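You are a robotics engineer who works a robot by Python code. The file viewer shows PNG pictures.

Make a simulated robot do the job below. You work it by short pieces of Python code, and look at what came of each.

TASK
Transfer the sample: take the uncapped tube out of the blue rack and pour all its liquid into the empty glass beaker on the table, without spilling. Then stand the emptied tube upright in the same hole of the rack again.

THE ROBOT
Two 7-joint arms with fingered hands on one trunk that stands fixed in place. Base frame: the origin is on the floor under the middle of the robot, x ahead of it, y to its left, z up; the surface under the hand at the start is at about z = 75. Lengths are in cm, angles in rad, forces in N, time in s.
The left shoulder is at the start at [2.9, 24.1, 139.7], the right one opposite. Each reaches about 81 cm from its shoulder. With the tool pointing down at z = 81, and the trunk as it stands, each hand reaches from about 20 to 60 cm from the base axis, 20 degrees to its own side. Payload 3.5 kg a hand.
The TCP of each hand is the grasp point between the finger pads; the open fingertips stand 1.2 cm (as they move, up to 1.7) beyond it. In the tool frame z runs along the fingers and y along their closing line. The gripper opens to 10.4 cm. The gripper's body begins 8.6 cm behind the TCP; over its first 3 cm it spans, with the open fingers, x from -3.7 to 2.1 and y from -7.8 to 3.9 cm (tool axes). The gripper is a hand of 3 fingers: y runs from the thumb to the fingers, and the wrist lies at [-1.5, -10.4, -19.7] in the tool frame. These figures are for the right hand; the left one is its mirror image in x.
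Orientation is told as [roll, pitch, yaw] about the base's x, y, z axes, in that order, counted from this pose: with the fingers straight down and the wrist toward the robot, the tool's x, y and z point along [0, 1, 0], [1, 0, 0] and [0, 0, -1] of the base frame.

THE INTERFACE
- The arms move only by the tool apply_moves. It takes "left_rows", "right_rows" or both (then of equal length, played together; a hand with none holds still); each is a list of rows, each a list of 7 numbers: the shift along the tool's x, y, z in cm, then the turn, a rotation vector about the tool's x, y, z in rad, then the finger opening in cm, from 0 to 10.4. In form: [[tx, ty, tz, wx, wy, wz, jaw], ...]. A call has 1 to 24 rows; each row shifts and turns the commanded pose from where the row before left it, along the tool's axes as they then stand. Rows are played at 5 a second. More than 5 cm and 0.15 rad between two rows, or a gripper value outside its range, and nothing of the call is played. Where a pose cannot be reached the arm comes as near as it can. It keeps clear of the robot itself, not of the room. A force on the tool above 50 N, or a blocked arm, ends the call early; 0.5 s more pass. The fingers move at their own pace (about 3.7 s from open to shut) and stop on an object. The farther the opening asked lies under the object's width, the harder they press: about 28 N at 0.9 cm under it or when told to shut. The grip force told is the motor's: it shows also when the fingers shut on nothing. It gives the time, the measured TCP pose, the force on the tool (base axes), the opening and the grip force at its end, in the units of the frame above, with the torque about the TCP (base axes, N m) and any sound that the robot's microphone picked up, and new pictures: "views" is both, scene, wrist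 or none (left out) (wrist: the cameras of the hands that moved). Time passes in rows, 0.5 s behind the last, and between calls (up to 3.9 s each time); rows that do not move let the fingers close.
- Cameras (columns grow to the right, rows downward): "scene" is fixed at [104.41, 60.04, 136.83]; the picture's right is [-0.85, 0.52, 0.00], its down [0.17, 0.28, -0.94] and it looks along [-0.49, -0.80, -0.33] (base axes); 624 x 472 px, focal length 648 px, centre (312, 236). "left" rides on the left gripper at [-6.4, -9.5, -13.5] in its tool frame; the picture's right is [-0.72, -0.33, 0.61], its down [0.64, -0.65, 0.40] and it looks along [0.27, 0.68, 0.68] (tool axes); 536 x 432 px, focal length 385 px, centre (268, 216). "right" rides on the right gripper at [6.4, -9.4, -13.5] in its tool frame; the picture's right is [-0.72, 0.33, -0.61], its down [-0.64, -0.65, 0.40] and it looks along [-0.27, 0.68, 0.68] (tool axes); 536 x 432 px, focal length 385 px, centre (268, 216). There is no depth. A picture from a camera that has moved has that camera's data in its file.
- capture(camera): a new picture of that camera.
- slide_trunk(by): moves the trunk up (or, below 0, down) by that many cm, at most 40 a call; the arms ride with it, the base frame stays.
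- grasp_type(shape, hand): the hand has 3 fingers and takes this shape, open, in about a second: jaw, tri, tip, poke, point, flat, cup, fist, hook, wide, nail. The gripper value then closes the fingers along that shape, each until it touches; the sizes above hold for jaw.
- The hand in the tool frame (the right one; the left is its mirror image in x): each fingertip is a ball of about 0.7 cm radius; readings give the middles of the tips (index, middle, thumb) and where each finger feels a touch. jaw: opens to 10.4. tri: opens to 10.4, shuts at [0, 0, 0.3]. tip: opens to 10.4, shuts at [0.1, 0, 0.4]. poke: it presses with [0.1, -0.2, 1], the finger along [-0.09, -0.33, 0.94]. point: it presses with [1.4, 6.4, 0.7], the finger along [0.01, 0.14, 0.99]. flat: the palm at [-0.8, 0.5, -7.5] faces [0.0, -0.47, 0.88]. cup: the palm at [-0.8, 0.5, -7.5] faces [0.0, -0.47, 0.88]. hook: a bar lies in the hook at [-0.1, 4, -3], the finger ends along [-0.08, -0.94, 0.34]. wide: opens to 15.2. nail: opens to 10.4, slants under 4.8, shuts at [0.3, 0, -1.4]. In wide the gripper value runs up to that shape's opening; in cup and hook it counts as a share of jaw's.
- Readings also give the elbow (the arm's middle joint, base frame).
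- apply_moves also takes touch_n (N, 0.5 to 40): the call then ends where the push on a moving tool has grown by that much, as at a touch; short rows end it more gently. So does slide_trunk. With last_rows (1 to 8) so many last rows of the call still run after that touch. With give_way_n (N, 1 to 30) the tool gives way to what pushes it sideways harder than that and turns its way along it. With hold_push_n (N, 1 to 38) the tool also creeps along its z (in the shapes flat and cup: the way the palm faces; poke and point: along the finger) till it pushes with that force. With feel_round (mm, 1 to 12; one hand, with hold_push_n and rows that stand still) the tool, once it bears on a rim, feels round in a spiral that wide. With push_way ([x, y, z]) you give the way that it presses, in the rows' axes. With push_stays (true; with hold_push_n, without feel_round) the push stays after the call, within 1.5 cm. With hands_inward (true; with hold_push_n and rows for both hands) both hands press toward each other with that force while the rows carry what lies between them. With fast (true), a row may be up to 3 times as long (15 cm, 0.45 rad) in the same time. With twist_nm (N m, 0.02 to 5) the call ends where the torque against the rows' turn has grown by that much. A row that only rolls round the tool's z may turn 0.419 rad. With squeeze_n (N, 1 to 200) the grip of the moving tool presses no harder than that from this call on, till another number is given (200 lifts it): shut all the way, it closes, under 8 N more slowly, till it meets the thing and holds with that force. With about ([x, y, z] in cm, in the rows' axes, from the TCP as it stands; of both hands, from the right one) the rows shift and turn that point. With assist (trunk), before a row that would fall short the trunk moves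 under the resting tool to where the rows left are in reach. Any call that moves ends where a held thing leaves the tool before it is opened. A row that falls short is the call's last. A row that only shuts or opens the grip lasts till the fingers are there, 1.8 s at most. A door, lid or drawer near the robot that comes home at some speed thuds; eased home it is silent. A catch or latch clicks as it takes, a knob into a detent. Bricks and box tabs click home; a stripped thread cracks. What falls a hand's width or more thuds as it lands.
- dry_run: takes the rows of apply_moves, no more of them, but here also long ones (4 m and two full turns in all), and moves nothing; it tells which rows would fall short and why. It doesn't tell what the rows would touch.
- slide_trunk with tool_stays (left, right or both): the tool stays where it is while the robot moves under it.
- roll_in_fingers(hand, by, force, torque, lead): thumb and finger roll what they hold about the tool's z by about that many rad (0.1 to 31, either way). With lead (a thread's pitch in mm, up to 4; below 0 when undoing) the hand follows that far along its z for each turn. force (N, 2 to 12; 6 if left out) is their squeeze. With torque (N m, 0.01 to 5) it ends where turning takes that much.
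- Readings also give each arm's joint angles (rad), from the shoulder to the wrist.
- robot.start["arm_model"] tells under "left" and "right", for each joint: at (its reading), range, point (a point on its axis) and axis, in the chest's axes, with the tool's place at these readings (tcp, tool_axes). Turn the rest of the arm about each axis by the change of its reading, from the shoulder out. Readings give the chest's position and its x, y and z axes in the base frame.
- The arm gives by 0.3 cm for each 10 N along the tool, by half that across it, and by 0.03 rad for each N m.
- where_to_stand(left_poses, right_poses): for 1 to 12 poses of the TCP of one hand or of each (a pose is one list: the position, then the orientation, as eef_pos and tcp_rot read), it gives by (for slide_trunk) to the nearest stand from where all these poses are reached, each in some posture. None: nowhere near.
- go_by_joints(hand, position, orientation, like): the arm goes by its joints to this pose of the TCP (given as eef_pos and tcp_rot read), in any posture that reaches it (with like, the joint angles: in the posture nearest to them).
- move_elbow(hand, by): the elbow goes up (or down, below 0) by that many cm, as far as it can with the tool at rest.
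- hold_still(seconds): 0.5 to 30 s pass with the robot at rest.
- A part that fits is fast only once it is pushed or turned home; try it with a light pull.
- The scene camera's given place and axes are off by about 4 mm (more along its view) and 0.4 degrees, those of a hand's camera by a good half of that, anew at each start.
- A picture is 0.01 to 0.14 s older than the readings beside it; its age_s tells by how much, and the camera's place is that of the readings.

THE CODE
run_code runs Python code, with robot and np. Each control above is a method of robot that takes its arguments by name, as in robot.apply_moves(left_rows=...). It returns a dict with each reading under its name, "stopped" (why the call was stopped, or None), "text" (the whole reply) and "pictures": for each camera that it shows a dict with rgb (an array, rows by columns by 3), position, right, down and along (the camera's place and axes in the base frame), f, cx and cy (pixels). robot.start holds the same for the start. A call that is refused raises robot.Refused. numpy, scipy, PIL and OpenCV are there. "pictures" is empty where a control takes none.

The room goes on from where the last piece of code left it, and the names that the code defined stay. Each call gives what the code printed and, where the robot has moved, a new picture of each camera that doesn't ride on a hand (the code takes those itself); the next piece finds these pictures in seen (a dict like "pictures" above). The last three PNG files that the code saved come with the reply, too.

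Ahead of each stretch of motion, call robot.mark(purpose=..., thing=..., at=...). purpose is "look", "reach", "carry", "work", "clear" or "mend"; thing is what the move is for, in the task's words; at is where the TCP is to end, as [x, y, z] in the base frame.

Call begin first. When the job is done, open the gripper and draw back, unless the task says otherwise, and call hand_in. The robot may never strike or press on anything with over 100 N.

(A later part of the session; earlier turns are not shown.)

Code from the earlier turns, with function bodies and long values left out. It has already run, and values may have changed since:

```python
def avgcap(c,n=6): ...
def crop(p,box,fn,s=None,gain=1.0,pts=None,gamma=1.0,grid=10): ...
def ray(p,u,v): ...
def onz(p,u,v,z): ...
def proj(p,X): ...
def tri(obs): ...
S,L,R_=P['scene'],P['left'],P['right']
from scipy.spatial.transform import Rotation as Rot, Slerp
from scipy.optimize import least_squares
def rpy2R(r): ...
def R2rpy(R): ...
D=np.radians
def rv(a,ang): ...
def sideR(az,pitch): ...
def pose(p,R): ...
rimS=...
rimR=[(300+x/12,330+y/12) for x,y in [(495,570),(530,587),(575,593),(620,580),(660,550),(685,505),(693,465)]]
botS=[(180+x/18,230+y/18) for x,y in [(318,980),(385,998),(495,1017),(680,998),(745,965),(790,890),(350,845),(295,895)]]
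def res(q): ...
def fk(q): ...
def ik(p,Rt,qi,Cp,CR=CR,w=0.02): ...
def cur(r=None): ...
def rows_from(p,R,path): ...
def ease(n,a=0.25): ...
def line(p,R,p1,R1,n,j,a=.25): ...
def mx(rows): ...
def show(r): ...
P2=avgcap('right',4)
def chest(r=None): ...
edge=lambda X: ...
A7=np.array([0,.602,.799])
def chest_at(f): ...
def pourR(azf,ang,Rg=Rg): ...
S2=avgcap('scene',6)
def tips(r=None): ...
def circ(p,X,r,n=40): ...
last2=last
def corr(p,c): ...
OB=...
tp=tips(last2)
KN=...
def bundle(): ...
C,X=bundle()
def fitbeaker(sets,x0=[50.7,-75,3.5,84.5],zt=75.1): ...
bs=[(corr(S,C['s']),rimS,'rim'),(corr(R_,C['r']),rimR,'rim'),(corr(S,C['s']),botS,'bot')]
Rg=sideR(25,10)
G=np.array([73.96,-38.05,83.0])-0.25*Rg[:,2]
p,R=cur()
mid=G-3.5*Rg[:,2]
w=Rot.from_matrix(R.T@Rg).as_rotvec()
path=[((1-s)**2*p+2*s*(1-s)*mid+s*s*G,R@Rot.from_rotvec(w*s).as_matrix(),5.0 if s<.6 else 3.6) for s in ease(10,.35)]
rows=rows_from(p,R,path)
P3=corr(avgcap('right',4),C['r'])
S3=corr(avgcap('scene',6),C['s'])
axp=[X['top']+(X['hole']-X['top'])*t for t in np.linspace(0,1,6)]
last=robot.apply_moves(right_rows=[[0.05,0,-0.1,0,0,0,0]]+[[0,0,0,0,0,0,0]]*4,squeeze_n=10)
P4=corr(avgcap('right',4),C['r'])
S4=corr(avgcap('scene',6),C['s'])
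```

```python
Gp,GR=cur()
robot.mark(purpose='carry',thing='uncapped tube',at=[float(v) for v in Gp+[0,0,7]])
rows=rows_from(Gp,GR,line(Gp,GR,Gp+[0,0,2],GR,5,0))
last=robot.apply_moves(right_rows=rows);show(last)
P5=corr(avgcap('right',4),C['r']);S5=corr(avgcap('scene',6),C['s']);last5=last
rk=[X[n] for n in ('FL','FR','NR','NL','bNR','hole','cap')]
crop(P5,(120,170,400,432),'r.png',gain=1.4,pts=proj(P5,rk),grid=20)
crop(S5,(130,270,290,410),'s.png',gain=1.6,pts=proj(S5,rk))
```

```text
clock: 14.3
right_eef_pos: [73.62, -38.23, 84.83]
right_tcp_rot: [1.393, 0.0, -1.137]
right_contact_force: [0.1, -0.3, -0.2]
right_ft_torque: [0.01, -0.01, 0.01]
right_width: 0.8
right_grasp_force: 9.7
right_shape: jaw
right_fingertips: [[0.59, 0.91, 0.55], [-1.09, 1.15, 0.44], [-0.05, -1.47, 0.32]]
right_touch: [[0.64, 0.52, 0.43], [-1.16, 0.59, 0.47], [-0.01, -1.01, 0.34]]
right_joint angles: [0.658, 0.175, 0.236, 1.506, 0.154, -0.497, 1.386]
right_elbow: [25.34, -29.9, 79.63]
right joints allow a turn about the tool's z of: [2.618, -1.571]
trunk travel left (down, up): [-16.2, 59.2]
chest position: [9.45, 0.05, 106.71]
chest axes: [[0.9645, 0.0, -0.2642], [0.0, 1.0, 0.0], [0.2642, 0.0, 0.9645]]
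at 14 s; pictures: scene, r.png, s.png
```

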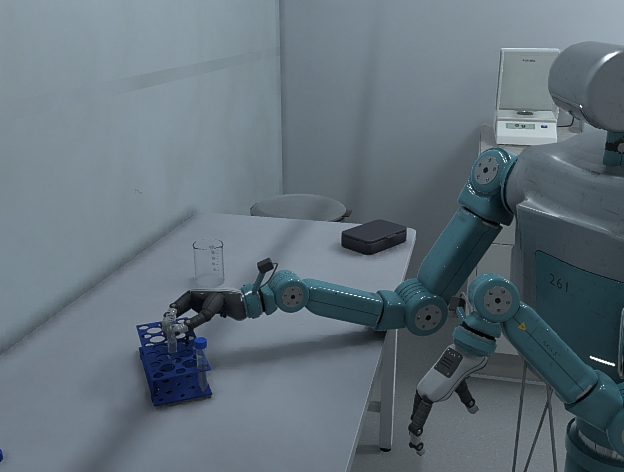

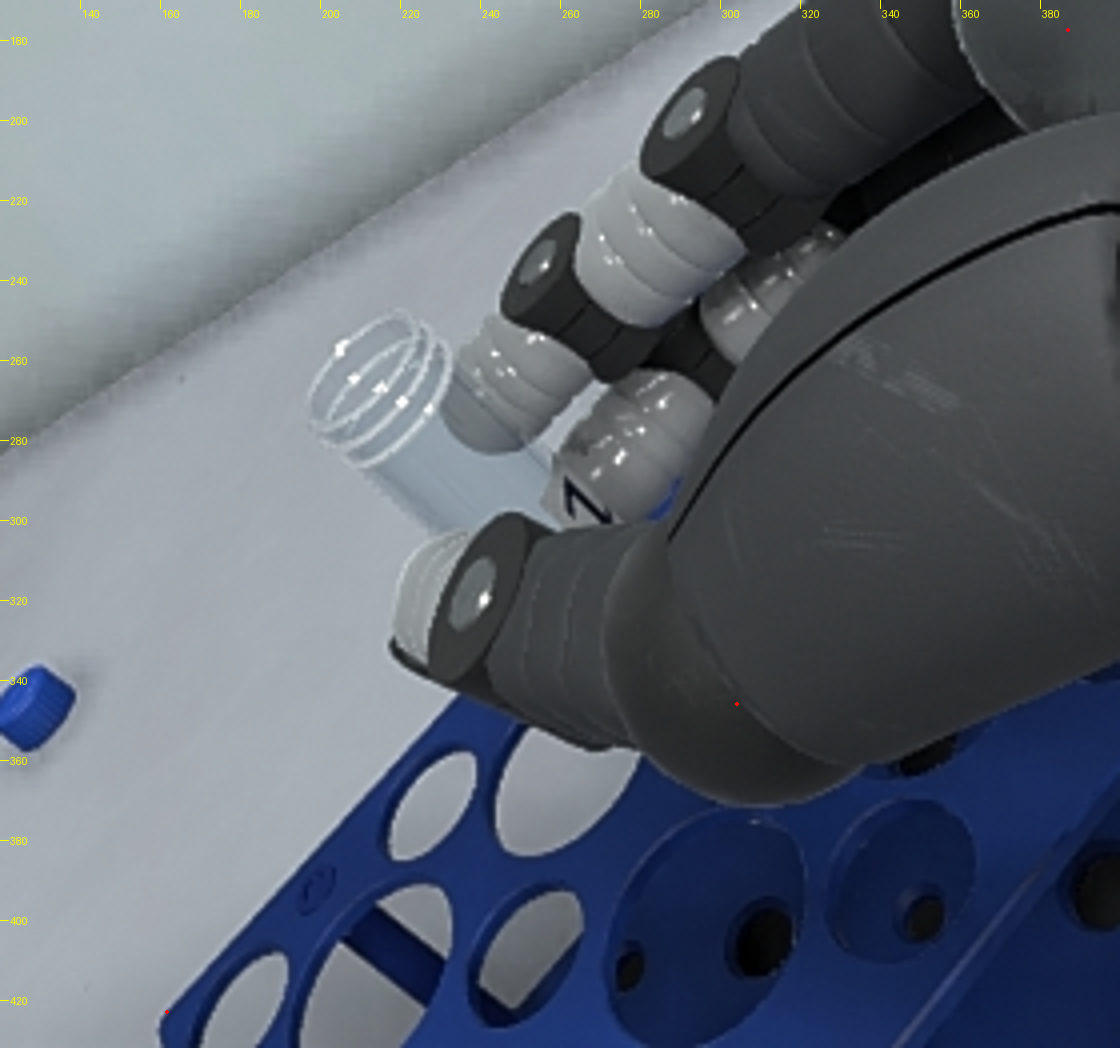

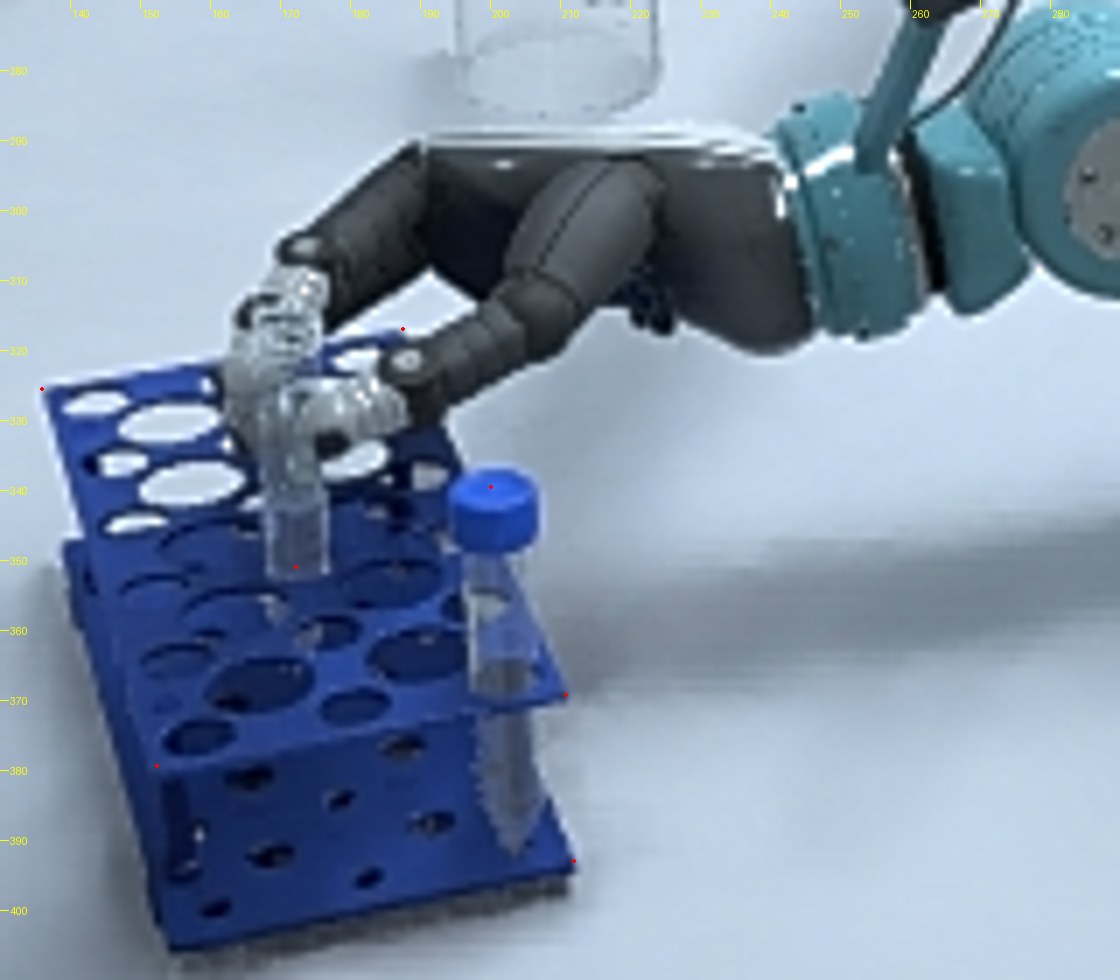

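```python
robot.mark(purpose='carry',thing='uncapped tube',at=[float(v) for v in Gp+[0,0,13]])
p,R=cur()
last=robot.apply_moves(right_rows=rows_from(p,R,line(p,R,p+[0,0,4.5],R,6,0)));show(last)
P6=corr(avgcap('right',4),C['r']);S6=corr(avgcap('scene',8),C['s']);L6=corr(avgcap('left',3),C['l']);last6=last
if last['stopped'] is None:
    last=robot.slide_trunk(by=6.5);print(last['text'])
P7=corr(avgcap('right',4),C['r']);S7=corr(avgcap('scene',8),C['s']);last7=last
crop(P7,(120,170,400,432),'r.png',gain=1.4,grid=20)
crop(S6,(130,270,230,370),'a.png',gain=1.6,pts=proj(S6,rk))
crop(S7,(130,240,230,340),'s.png',gain=1.6,pts=proj(S6,rk))
```

```text
clock: 15.7
right_eef_pos: [73.68, -38.32, 89.39]
right_tcp_rot: [1.393, 0.0, -1.137]
right_contact_force: [-0.1, 0.5, 0.3]
right_ft_torque: [0.02, -0.01, 0.01]
right_width: 0.8
right_grasp_force: 10.6
right_shape: jaw
right_fingertips: [[0.59, 0.91, 0.55], [-1.09, 1.15, 0.44], [0.02, -1.49, 0.34]]
right_touch: [[0.6, 0.56, 0.35], [-1.01, 0.58, 0.51], [0.04, -0.95, 0.4]]
right_joint angles: [0.696, 0.218, 0.202, 1.599, 0.12, -0.635, 1.468]
right_elbow: [26.28, -31.54, 80.86]
right joints allow a turn about the tool's z of: [2.618, -1.92]
trunk travel left (down, up): [-16.2, 59.2]
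chest position: [9.45, 0.05, 106.72]
chest axes: [[0.9645, 0.0, -0.2642], [0.0, 1.0, 0.0], [0.2642, 0.0, 0.9645]]
clock: 17.1
left_eef_pos: [42.3, -2.91, 80.95]
left_tcp_rot: [0.004, 0.203, 0.002]
left_contact_force: [0.5, -0.8, 0.5]
left_ft_torque: [0.02, 0.01, -0.03]
left_width: 10.36
left_grasp_force: 0.1
left_shape: jaw
left_fingertips: [[-0.56, 5.82, 0.34], [1.14, 5.91, 0.47], [0.05, -5.89, 0.23]]
left_joint angles: [0.801, -0.002, -1.002, 1.894, 0.147, -1.983, 1.054]
left_elbow: [27.38, 21.48, 89.2]
right_eef_pos: [73.71, -38.2, 95.89]
right_tcp_rot: [1.393, 0.0, -1.133]
right_contact_force: [0.2, 0.8, -1.1]
right_ft_torque: [-0.03, 0.01, 0.0]
right_width: 0.8
right_grasp_force: 10.2
right_shape: jaw
right_fingertips: [[0.59, 0.91, 0.55], [-1.09, 1.15, 0.44], [0.02, -1.49, 0.34]]
right_touch: [[0.58, 0.47, 0.38], [-1.17, 0.6, 0.47], [0.03, -0.99, 0.42]]
right_joint angles: [0.757, 0.031, 0.405, 1.475, 0.201, -0.614, 1.093]
right_elbow: [27.5, -26.12, 88.64]
trunk travel left (down, up): [-22.7, 52.7]
chest position: [6.98, -0.17, 113.31]
chest axes: [[0.9809, 0.0001, -0.1943], [0.0, 1.0, 0.0001], [0.1943, -0.0001, 0.9809]]
at 17 s; pictures: scene, r.png, a.png, s.png
```

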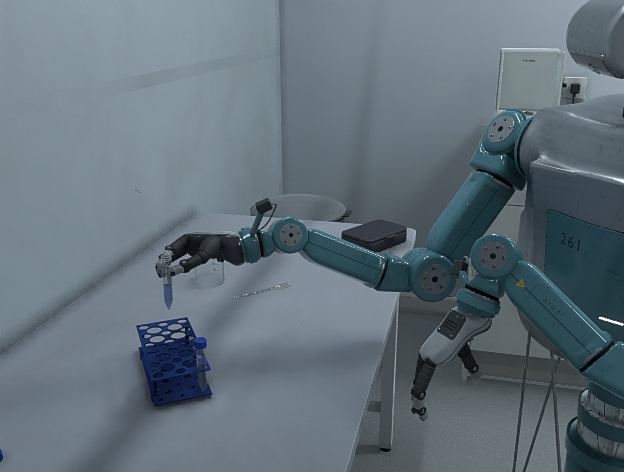

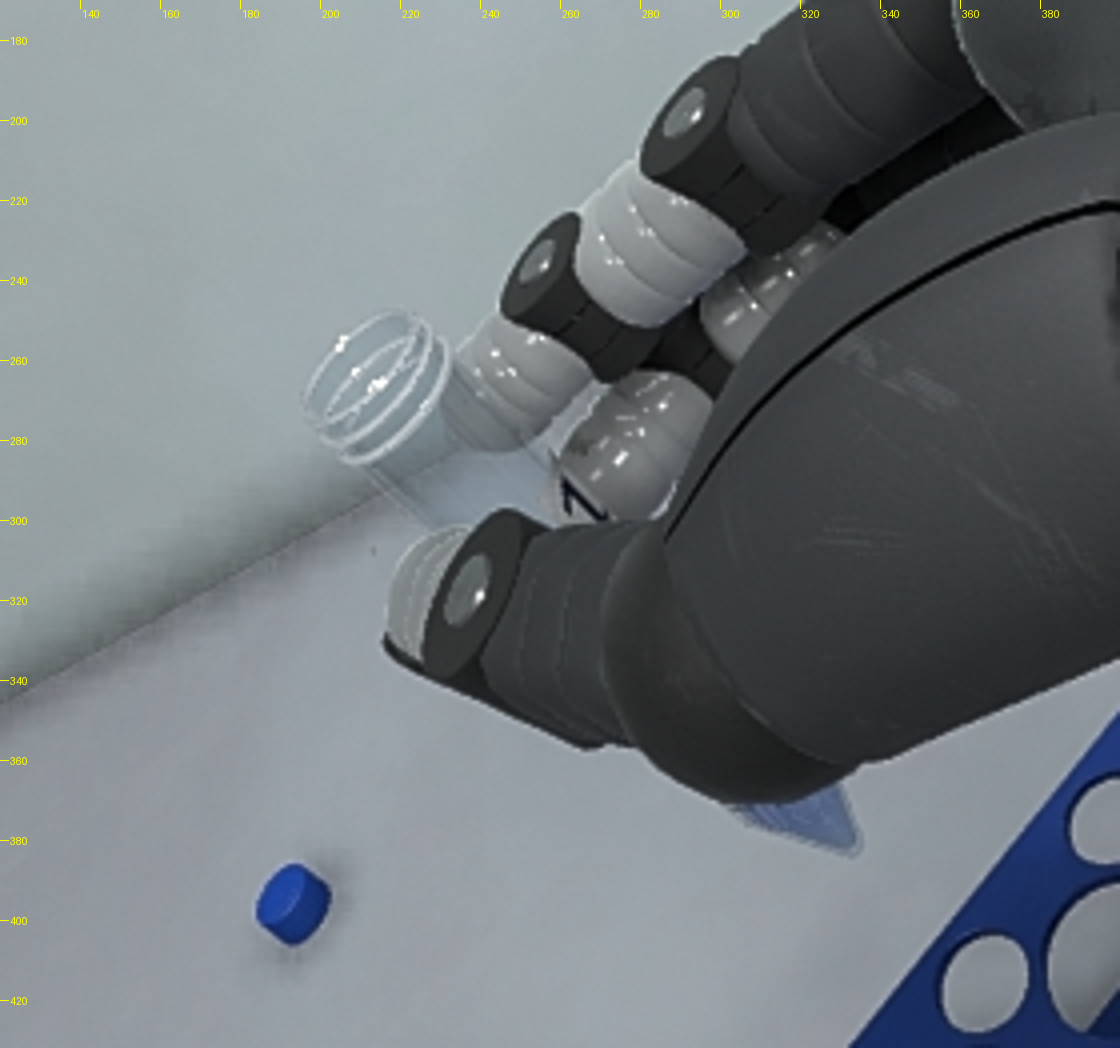

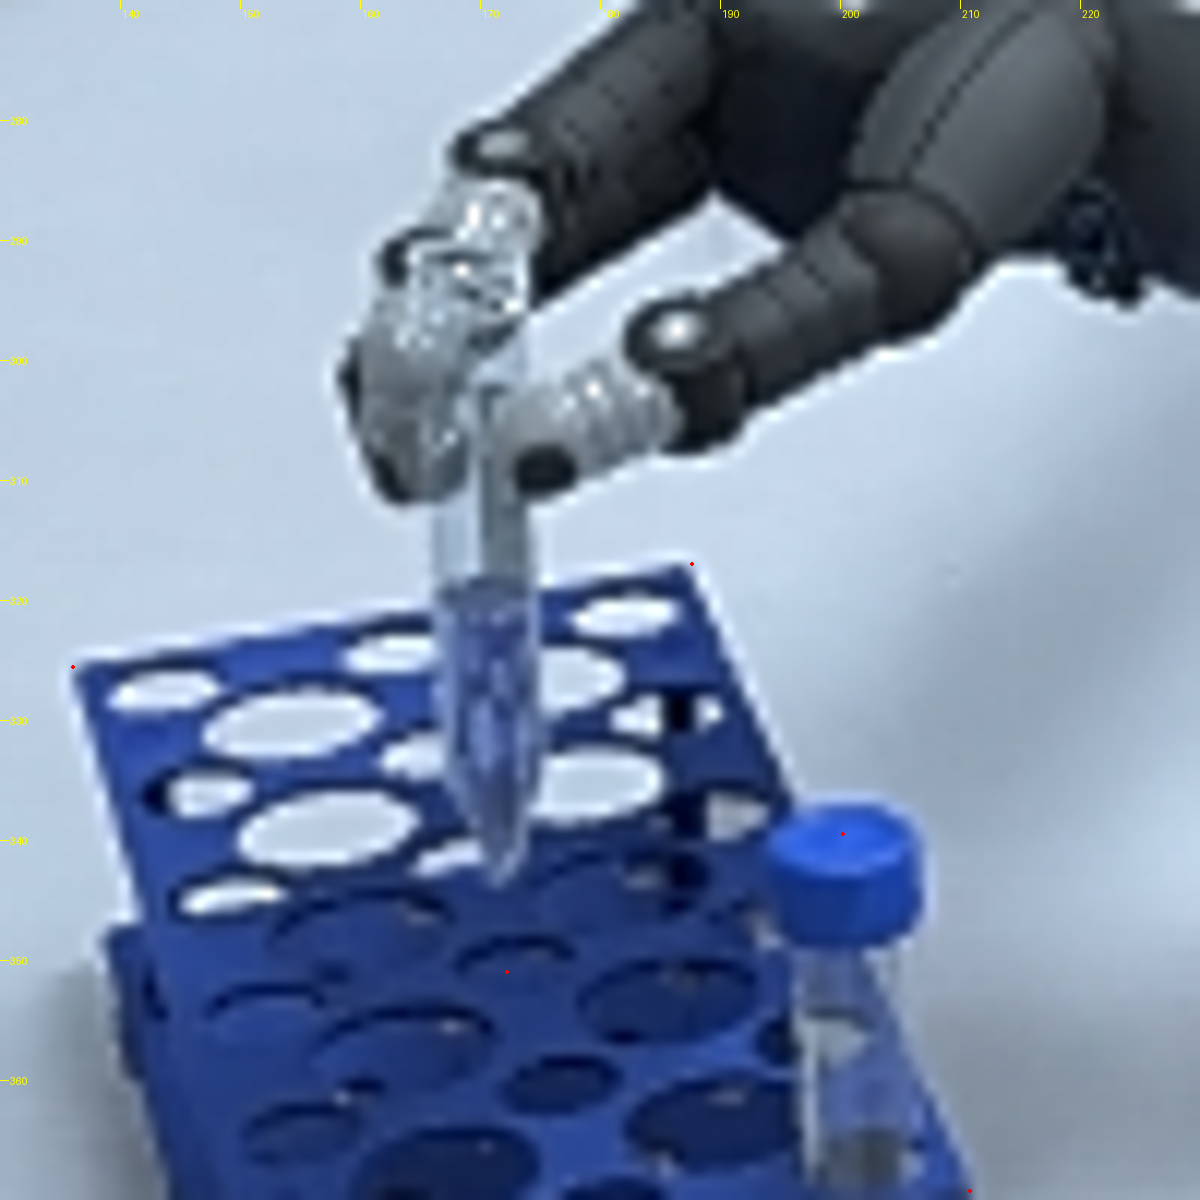

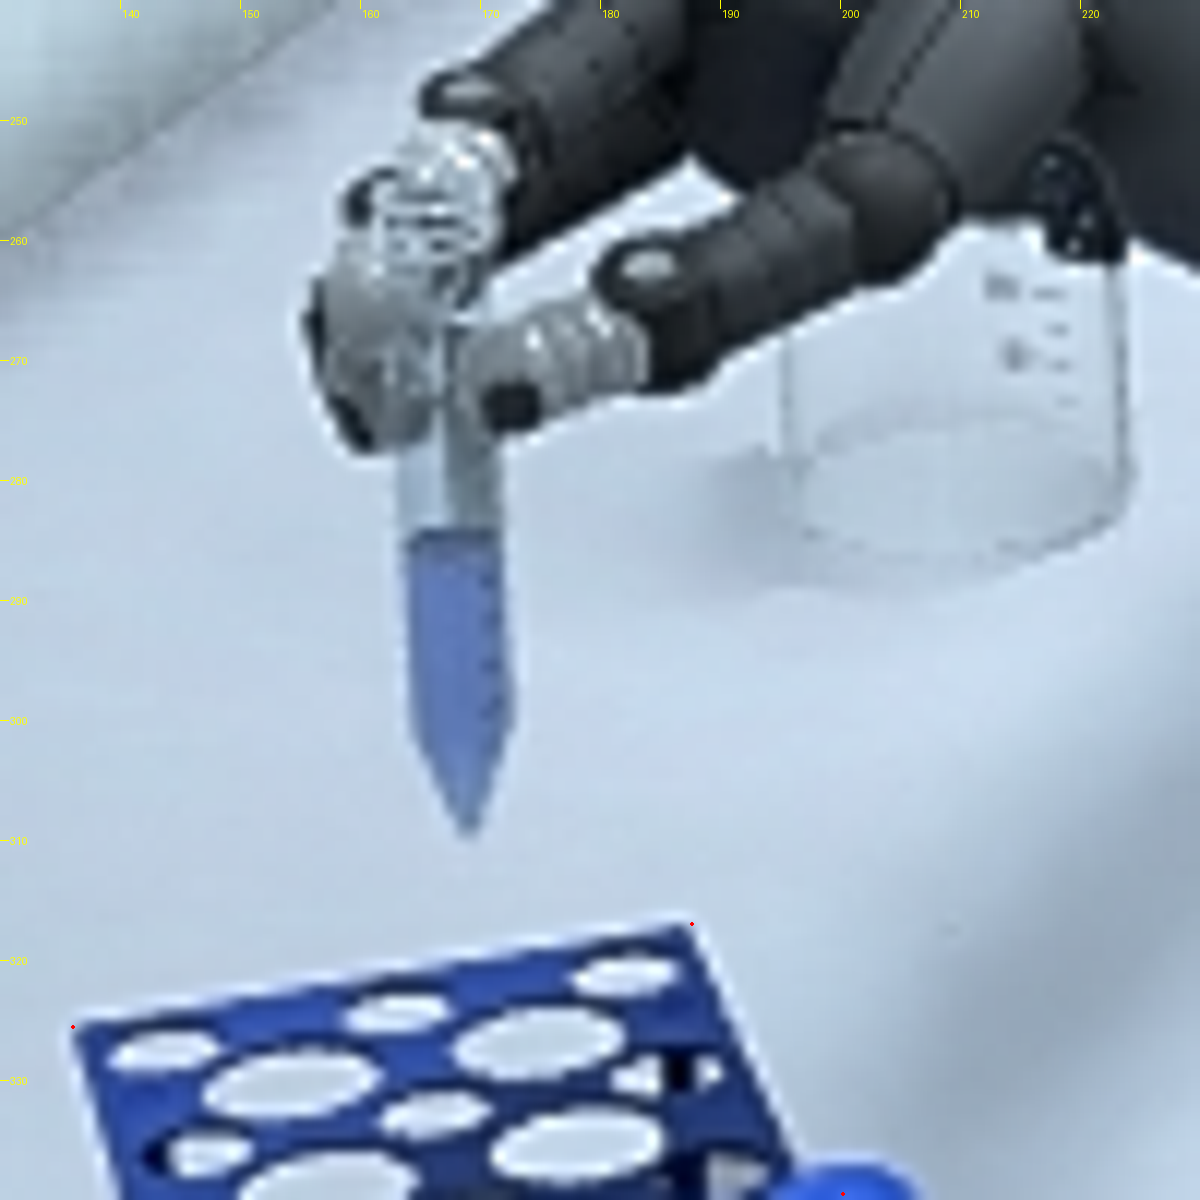

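```python
p7,R7=cur()
tt={}
for n,a,b in [('tip',(333.8,382.5),(169,309.5)),('top',(209.5,261.5),(166,256.3)),('ip',(236.5,317),(184,262)),('mcp',(312,330),(202,257))]:
    x,e=tri([(P7,*a),(S7,*b)]);tt[n]=R7.T@(x-p7);print(n,x,e,tt[n])
u=tt['top']-tt['tip'];Lt=np.linalg.norm(u);u/=Lt;print(Lt,u,R7@u)
BK=np.array([51.9,-74.8,84.4]);azf=-50
hdir=np.array([np.cos(D(azf)),np.sin(D(azf)),0]);ldir=np.cross([0,0,1],hdir)
def pourpose(a):
    R=pourR(azf,a,R7)
    h=np.interp(a,[0,20,40,55,70,80,90,105,125],[13,11.5,8,5.6,3.9,3.2,2.8,2.3,1.8])
    off=np.interp(a,[0,40,70,90,125],[0,-.3,-.8,-.9,-.5])
    return BK+ldir*off+[0,0,h]-R@tt['top'],R
def seg(a,b,r,n=12): return [(np.array(a)+(np.array(b)-np.array(a))*t,r) for t in np.linspace(0,1,n)]
ipc=tt['ip']-[.8,0,0]
body=dict(tube=seg(tt['tip'],tt['top'],.85,25),thumb=seg([0,-1.5,.35],ipc,.95)+seg(ipc,tt['mcp'],1.2)+seg(tt['mcp'],[0,-4.5,-11],2.0),fing=seg([.6,.9,.5],[1.2,3.3,-3],.9)+seg([-1.1,1.1,.5],[-1.5,3.3,-3],.9),cam=[(np.array([6.4,-9.4,-13.5]),3)],wrist=[(np.array([-1.5,-10.4,-19.7]),4.5)])
def clear(p,R):
    o={}
    for n,l in body.items():
        d=[]
        for x,r in l:
            w=p+R@x-BK;d.append(np.hypot(np.linalg.norm(w[:2])-3.55,max(w[2],0))-r)
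        o[n]=round(float(min(d)),1)
    return o
c,cr=chest();q=np.array(last['right_joint angles'])
for a in (0,20,40,55,70,80,90,105,115,125):
    p,R=pourpose(a);q,e,js=ik(p,R,q,c,cr)
    print(a,round(np.degrees(np.arccos((R@u)[2]))),p,clear(p,R),'cam',(p+R@[6.4,-9.4,-13.5])[2].round(1),q,'el',js[3],'wr',js[5][2].round(1))
```

```text
tip [ 73.96 -37.87  88.37] [array([-0.8, -1.6]), array([0.4, 0.3])] [-7.34 -0.2   1.69]
top [ 73.82 -37.7   98.18] [array([0.4, 0.9]), array([-0.1, -0.3])] [ 2.31 -0.41 -0.1 ]
ip [ 71.24 -36.45  97.  ] [array([-0.1, -0.2]), array([0.1, 0. ])] [ 0.83 -2.63 -1.67]
mcp [ 67.68 -37.25  96.82] [array([-1.4, -3. ]), array([0.4, 0.4])] [ 0.02 -3.41 -5.14]
9.816462289609596 [ 0.98 -0.02 -0.18] [-0.01  0.02  1.  ]
0 1 [ 51.51 -75.13  95.11] {'tube': 3.8, 'thumb': 9.9, 'fing': 8.8, 'cam': 19.7, 'wrist': 18.2} cam 103.8 [ 0.6   0.38  0.95  1.45  0.2  -0.58  1.16] el [ 21.04 -37.68  88.62] wr 97.1
20 21 [ 50.82 -75.71  93.92] {'tube': 1.5, 'thumb': 8.3, 'fing': 7.8, 'cam': 18.3, 'wrist': 18.1} cam 102.1 [ 0.53  0.43  0.88  1.45  0.07 -0.55  1.05] el [ 19.25 -38.86  88.48] wr 97.1
40 41 [ 50.24 -76.19  90.98] {'tube': 1.9, 'thumb': 4.9, 'fing': 5.2, 'cam': 15.0, 'wrist': 16.9} cam 97.6 [ 0.47  0.45  0.83  1.4  -0.1  -0.46  0.94] el [ 17.86 -39.22  88.15] wr 94.9
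55 56 [ 49.82 -76.55  89.11] {'tube': 2.1, 'thumb': 2.8, 'fing': 3.7, 'cam': 12.7, 'wrist': 16.1} cam 94.0 [ 0.45  0.45  0.79  1.37 -0.25 -0.4   0.86] el [ 17.4  -39.19  87.97] wr 93.3
70 71 [ 49.51 -76.81  88.  ] {'tube': 1.9, 'thumb': 1.4, 'fing': 3.1, 'cam': 11.2, 'wrist': 15.6} cam 90.9 [ 0.44  0.45  0.77  1.34 -0.42 -0.35  0.77] el [ 17.34 -39.03  87.85] wr 92.1
80 81 [ 49.45 -76.86  87.71] {'tube': 1.9, 'thumb': 1.0, 'fing': 2.9, 'cam': 10.6, 'wrist': 15.3} cam 89.1 [ 0.44  0.44  0.75  1.33 -0.53 -0.33  0.71] el [ 17.47 -38.87  87.8 ] wr 91.7
90 91 [ 49.46 -76.85  87.71] {'tube': 2.0, 'thumb': 1.0, 'fing': 2.8, 'cam': 10.2, 'wrist': 15.2} cam 87.6 [ 0.45  0.44  0.73  1.32 -0.65 -0.32  0.66] el [ 17.58 -38.77  87.78] wr 91.4
105 106 [ 49.75 -76.61  87.79] {'tube': 2.1, 'thumb': 1.1, 'fing': 2.9, 'cam': 9.8, 'wrist': 15.0} cam 85.5 [ 0.46  0.43  0.7   1.31 -0.83 -0.3   0.58] el [ 17.94 -38.48  87.74] wr 90.8
115 116 [ 50.01 -76.39  87.88] {'tube': 2.3, 'thumb': 1.2, 'fing': 3.0, 'cam': 9.7, 'wrist': 14.8} cam 84.1 [ 0.46  0.43  0.68  1.29 -0.96 -0.29  0.53] el [ 18.17 -38.3   87.72] wr 90.4
125 126 [ 50.31 -76.14  87.93] {'tube': 2.4, 'thumb': 1.3, 'fing': 3.0, 'cam': 9.6, 'wrist': 14.7} cam 82.9 [ 0.47  0.42  0.65  1.27 -1.1  -0.28  0.5 ] el [ 18.36 -38.17  87.72] wr 89.8
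at 17 s; pictures: none, as the robot has not moved
```

```python
h7=R7@A7;az7=np.degrees(np.arctan2(h7[1],h7[0]))
ss=lambda t:(lambda t:t*t*(3-2*t))(np.clip(t,0,1))
pp0=pourpose(0)[0]
def carrypose(s,a,p7=p7):
    return p7+(pp0-p7)*s+(pourpose(a)[0]-pp0), pourR(az7+(azf-az7)*s,a,R7)
path=[(*carrypose(ss(t/.72),55*ss((t-.5)/.5)),0) for t in np.arange(1,25)/24]
print(min(min(clear(p,R).values()) for p,R,_ in path))
rows=rows_from(p7,R7,path);print(mx(rows))
d=robot.dry_run(right_rows=rows);print(d['text'])
def look(tag=None):
    global Pn,Sn
    Pn=corr(avgcap('right',3),C['r']);Sn=corr(avgcap('scene',6),C['s'])
    p,R=cur();th=np.linspace(0,2*np.pi,24,endpoint=False)
    w=np.vstack([BK+3.5*np.stack([np.cos(th),np.sin(th),0*th],1),[BK,p+R@tt['top'],p+R@tt['tip']]])
    crop(Pn,(60,150,400,432),'r.png',gain=1.4,grid=20,pts=proj(Pn,w))
    crop(Sn,(160,180,280,300),'s.png',gain=1.6,pts=proj(Sn,w))
if 'every row is in reach' in d['text']:
    robot.mark(purpose='carry',thing='uncapped tube',at=[float(v) for v in path[-1][0]])
    last=robot.apply_moves(right_rows=rows);show(last);print(path[-1][0]);look()
```

```text
1.2
(np.float64(3.736032429914683), np.float64(0.11888145596860135))
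every row is in reach
right fingertips at the last pose, as now bent (base frame): [[50.4, -77.2, 89.6], [49.0, -78.0, 89.0], [49.7, -75.5, 87.9]]
clock: 22.3
right_eef_pos: [49.66, -76.56, 89.07]
right_tcp_rot: [0.686, -0.706, -1.523]
right_contact_force: [-1.1, -0.2, -0.8]
right_ft_torque: [-0.01, 0.0, -0.03]
right_width: 0.63
right_grasp_force: 9.8
right_shape: jaw
right_fingertips: [[0.59, 0.91, 0.55], [-1.09, 1.15, 0.44], [0.01, -1.52, 0.46]]
right_touch: [[0.57, 0.51, 0.45], [-1.1, 0.52, 0.51], [-0.03, -1.03, 0.4]]
right_joint angles: [0.351, 0.539, 0.684, 1.365, -0.384, -0.435, 1.173]
right_elbow: [14.75, -41.24, 88.63]
right joints allow a turn about the tool's z of: [2.967, -2.443]
trunk travel left (down, up): [-22.7, 52.7]
chest position: [7.09, 0.01, 113.19]
chest axes: [[0.9811, 0.0001, -0.1935], [0.0, 1.0, 0.0001], [0.1935, -0.0001, 0.9811]]
[ 49.82 -76.55  89.11]
at 22 s; pictures: scene, r.png, s.png
```

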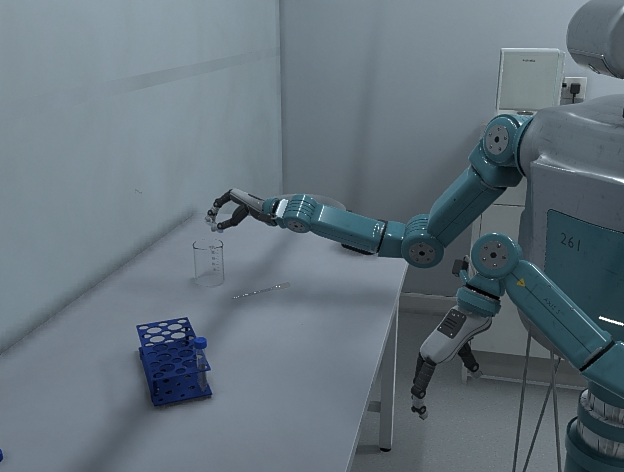

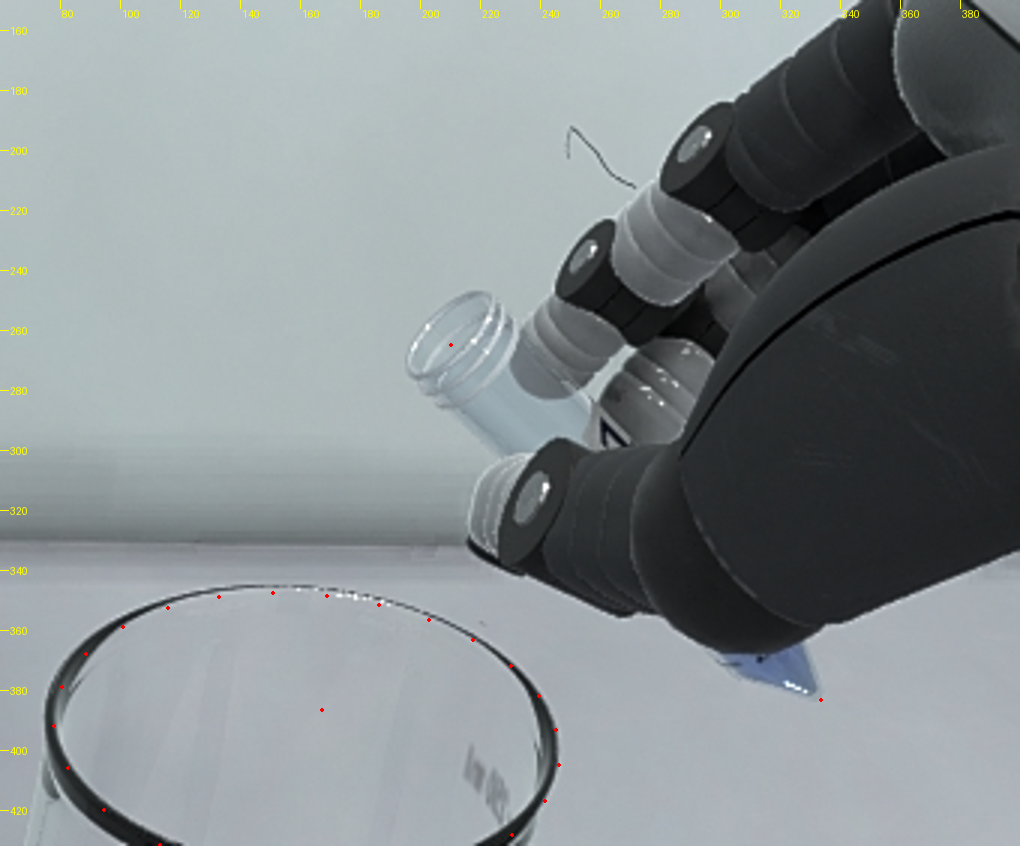

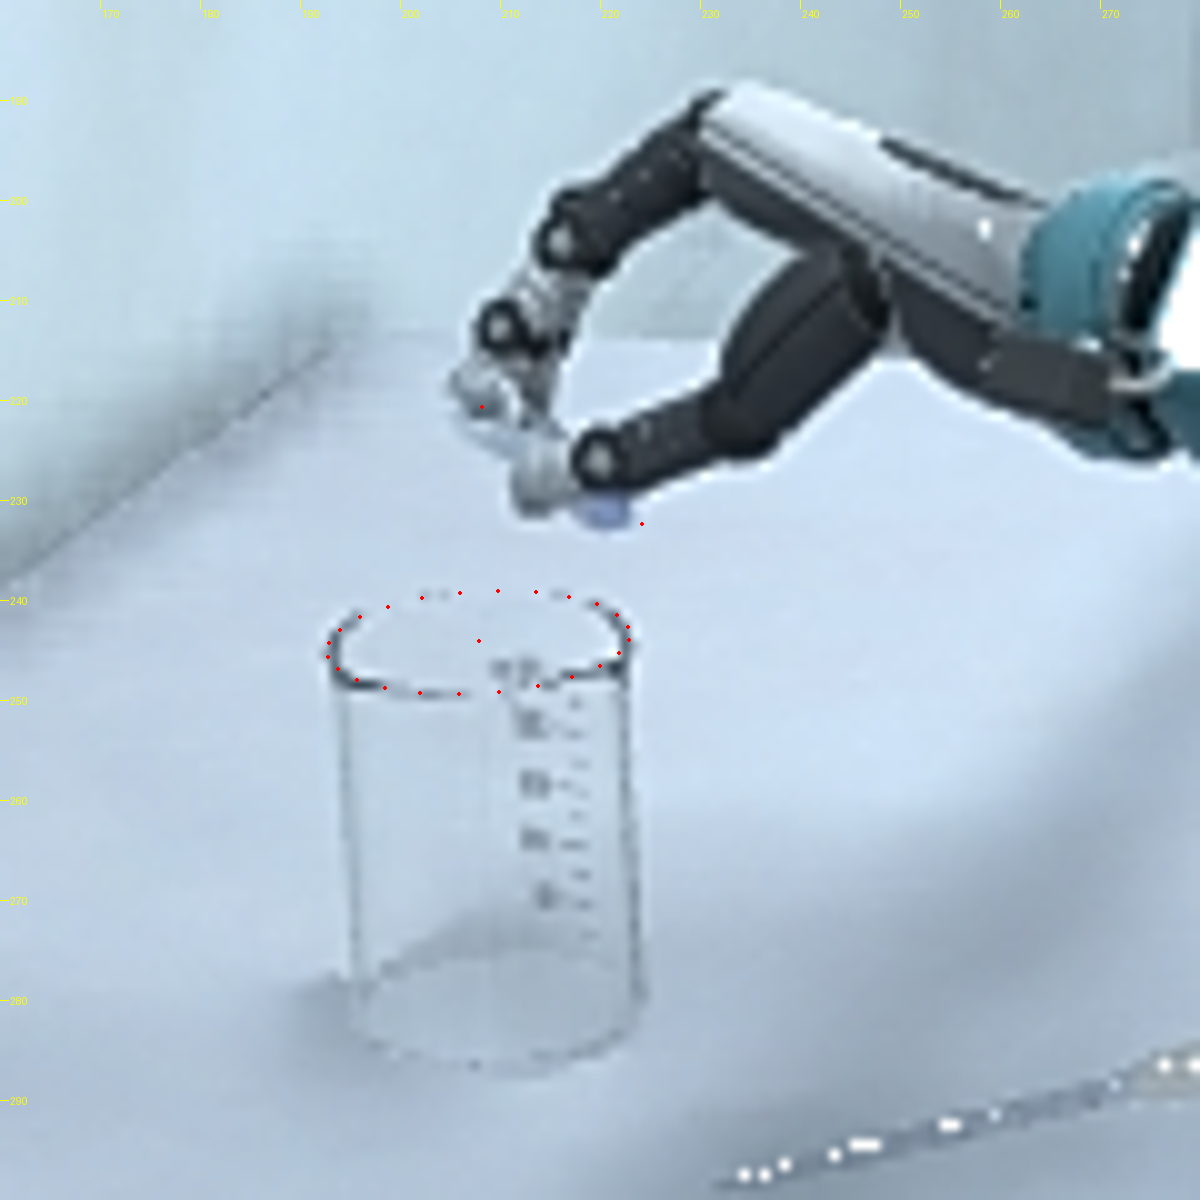

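```python
angs=[58,63,68,72,75,78,80,82,84,86,88,90,92,94,96,98,101,104,108,112,115,118,120,120]
path=[(*pourpose(a),0) for a in angs]
rows=rows_from(*pourpose(55),path);print(mx(rows))
d=robot.dry_run(right_rows=rows);print(d['text'])
if 'every row is in reach' in d['text']:
    robot.mark(purpose='work',thing='pour the liquid into the glass beaker',at=[float(v) for v in path[-1][0]])
    last=robot.apply_moves(right_rows=rows);show(last);print(path[-1][0]);look()
```

```text
(np.float64(0.3972734092424554), np.float64(0.0872664625997168))
every row is in reach
right fingertips at the last pose, as now bent (base frame): [[51.0, -76.6, 87.9], [49.9, -77.3, 89.1], [48.9, -76.3, 86.6]]
clock: 27.3
right_eef_pos: [49.85, -76.39, 87.91]
right_tcp_rot: [-0.935, -0.762, -0.301]
right_contact_force: [0.7, 0.1, 0.1]
right_ft_torque: [0.02, 0.0, -0.01]
right_width: 0.75
right_grasp_force: 10.6
right_shape: jaw
right_fingertips: [[0.6, 0.98, 0.54], [-1.09, 1.15, 0.44], [0.05, -1.48, 0.34]]
right_touch: [[0.57, 0.55, 0.4], [-1.06, 0.6, 0.41], [0.01, -1.05, 0.37]]
right_joint angles: [0.344, 0.59, 0.447, 1.283, -1.037, -0.473, 0.819]
right_elbow: [14.96, -41.81, 89.12]
right joints allow a turn about the tool's z of: [1.396, -2.793]
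trunk travel left (down, up): [-22.7, 52.7]
chest position: [7.1, 0.02, 113.2]
chest axes: [[0.9811, 0.0, -0.1935], [0.0, 1.0, 0.0], [0.1935, 0.0, 0.9811]]
[ 50.15 -76.27  87.91]
at 27 s; pictures: scene, r.png, s.png
```

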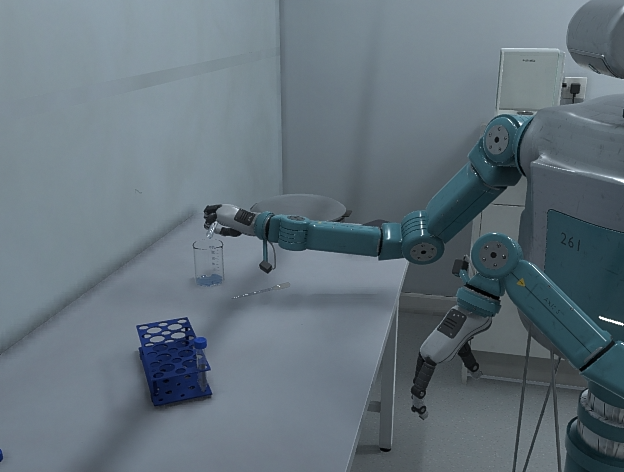

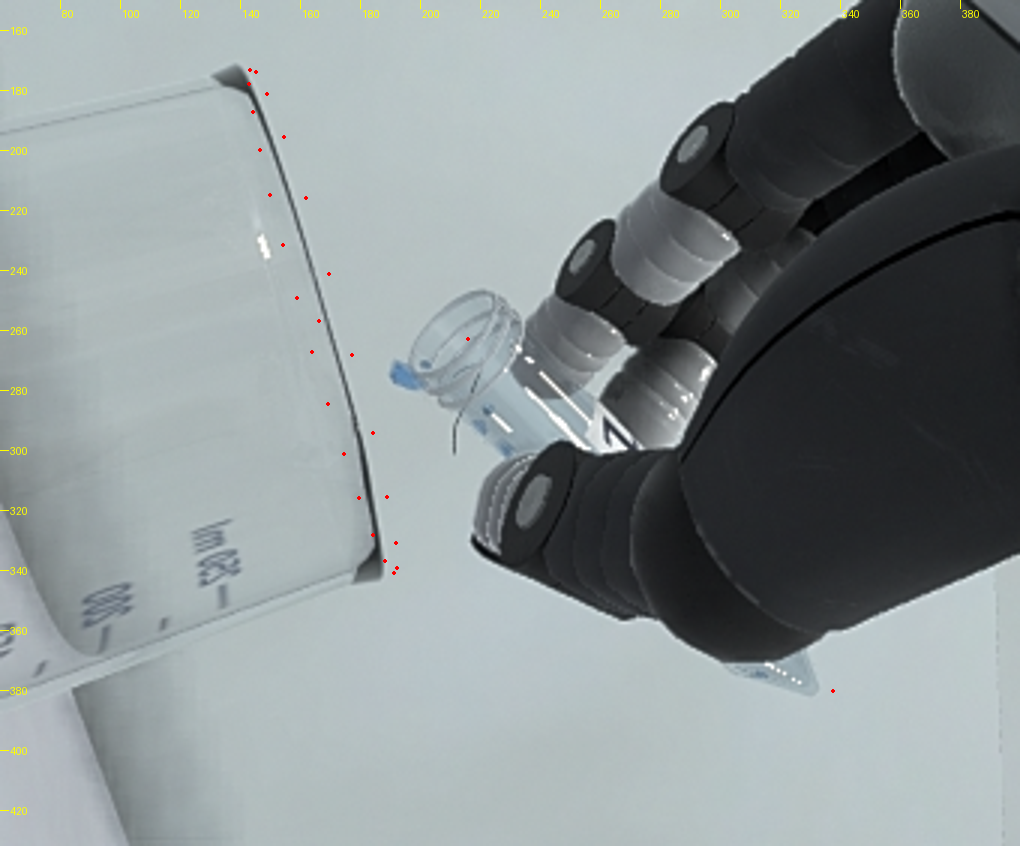

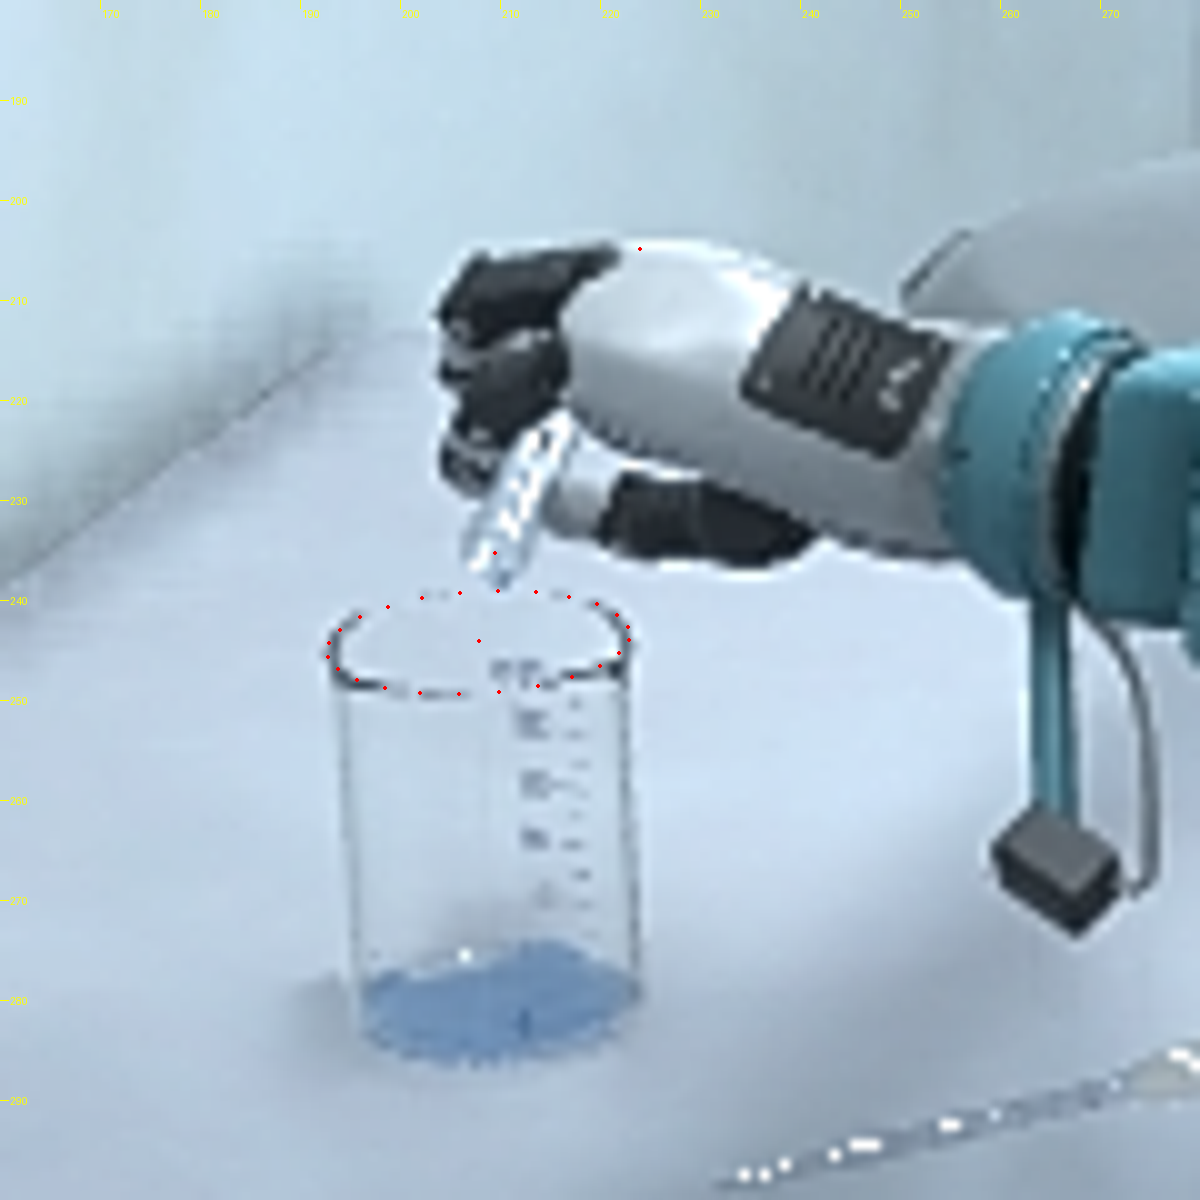

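```python
Pa=Pn
last=robot.hold_still(seconds=2.5);show(last);look()
crop(Pa,(170,230,350,400),'a.png',gain=1.4,grid=20)
crop(Pn,(170,230,350,400),'r.png',gain=1.4,grid=20)
```

```text
clock: 30.6
right_eef_pos: [49.84, -76.39, 87.89]
right_tcp_rot: [-0.931, -0.762, -0.304]
right_contact_force: [-0.1, -0.8, -1.4]
right_mean force: [0.16, 0.21, 0.01]
right_ft_torque: [0.02, 0.0, -0.03]
right_width: 0.79
right_grasp_force: 9.8
right_shape: jaw
right_fingertips: [[0.64, 0.89, 0.51], [-1.0, 1.06, 0.37], [0.05, -1.48, 0.34]]
right_touch: [[0.59, 0.5, 0.39], [-1.08, 0.59, 0.45], [0.0, -1.05, 0.39]]
right_joint angles: [0.342, 0.59, 0.447, 1.283, -1.037, -0.473, 0.819]
right_elbow: [14.96, -41.81, 89.12]
trunk travel left (down, up): [-22.7, 52.7]
chest position: [7.09, 0.02, 113.2]
chest axes: [[0.9811, 0.0, -0.1935], [0.0, 1.0, 0.0], [0.1935, 0.0, 0.9811]]
at 31 s; pictures: scene, s.png, a.png, r.png
```

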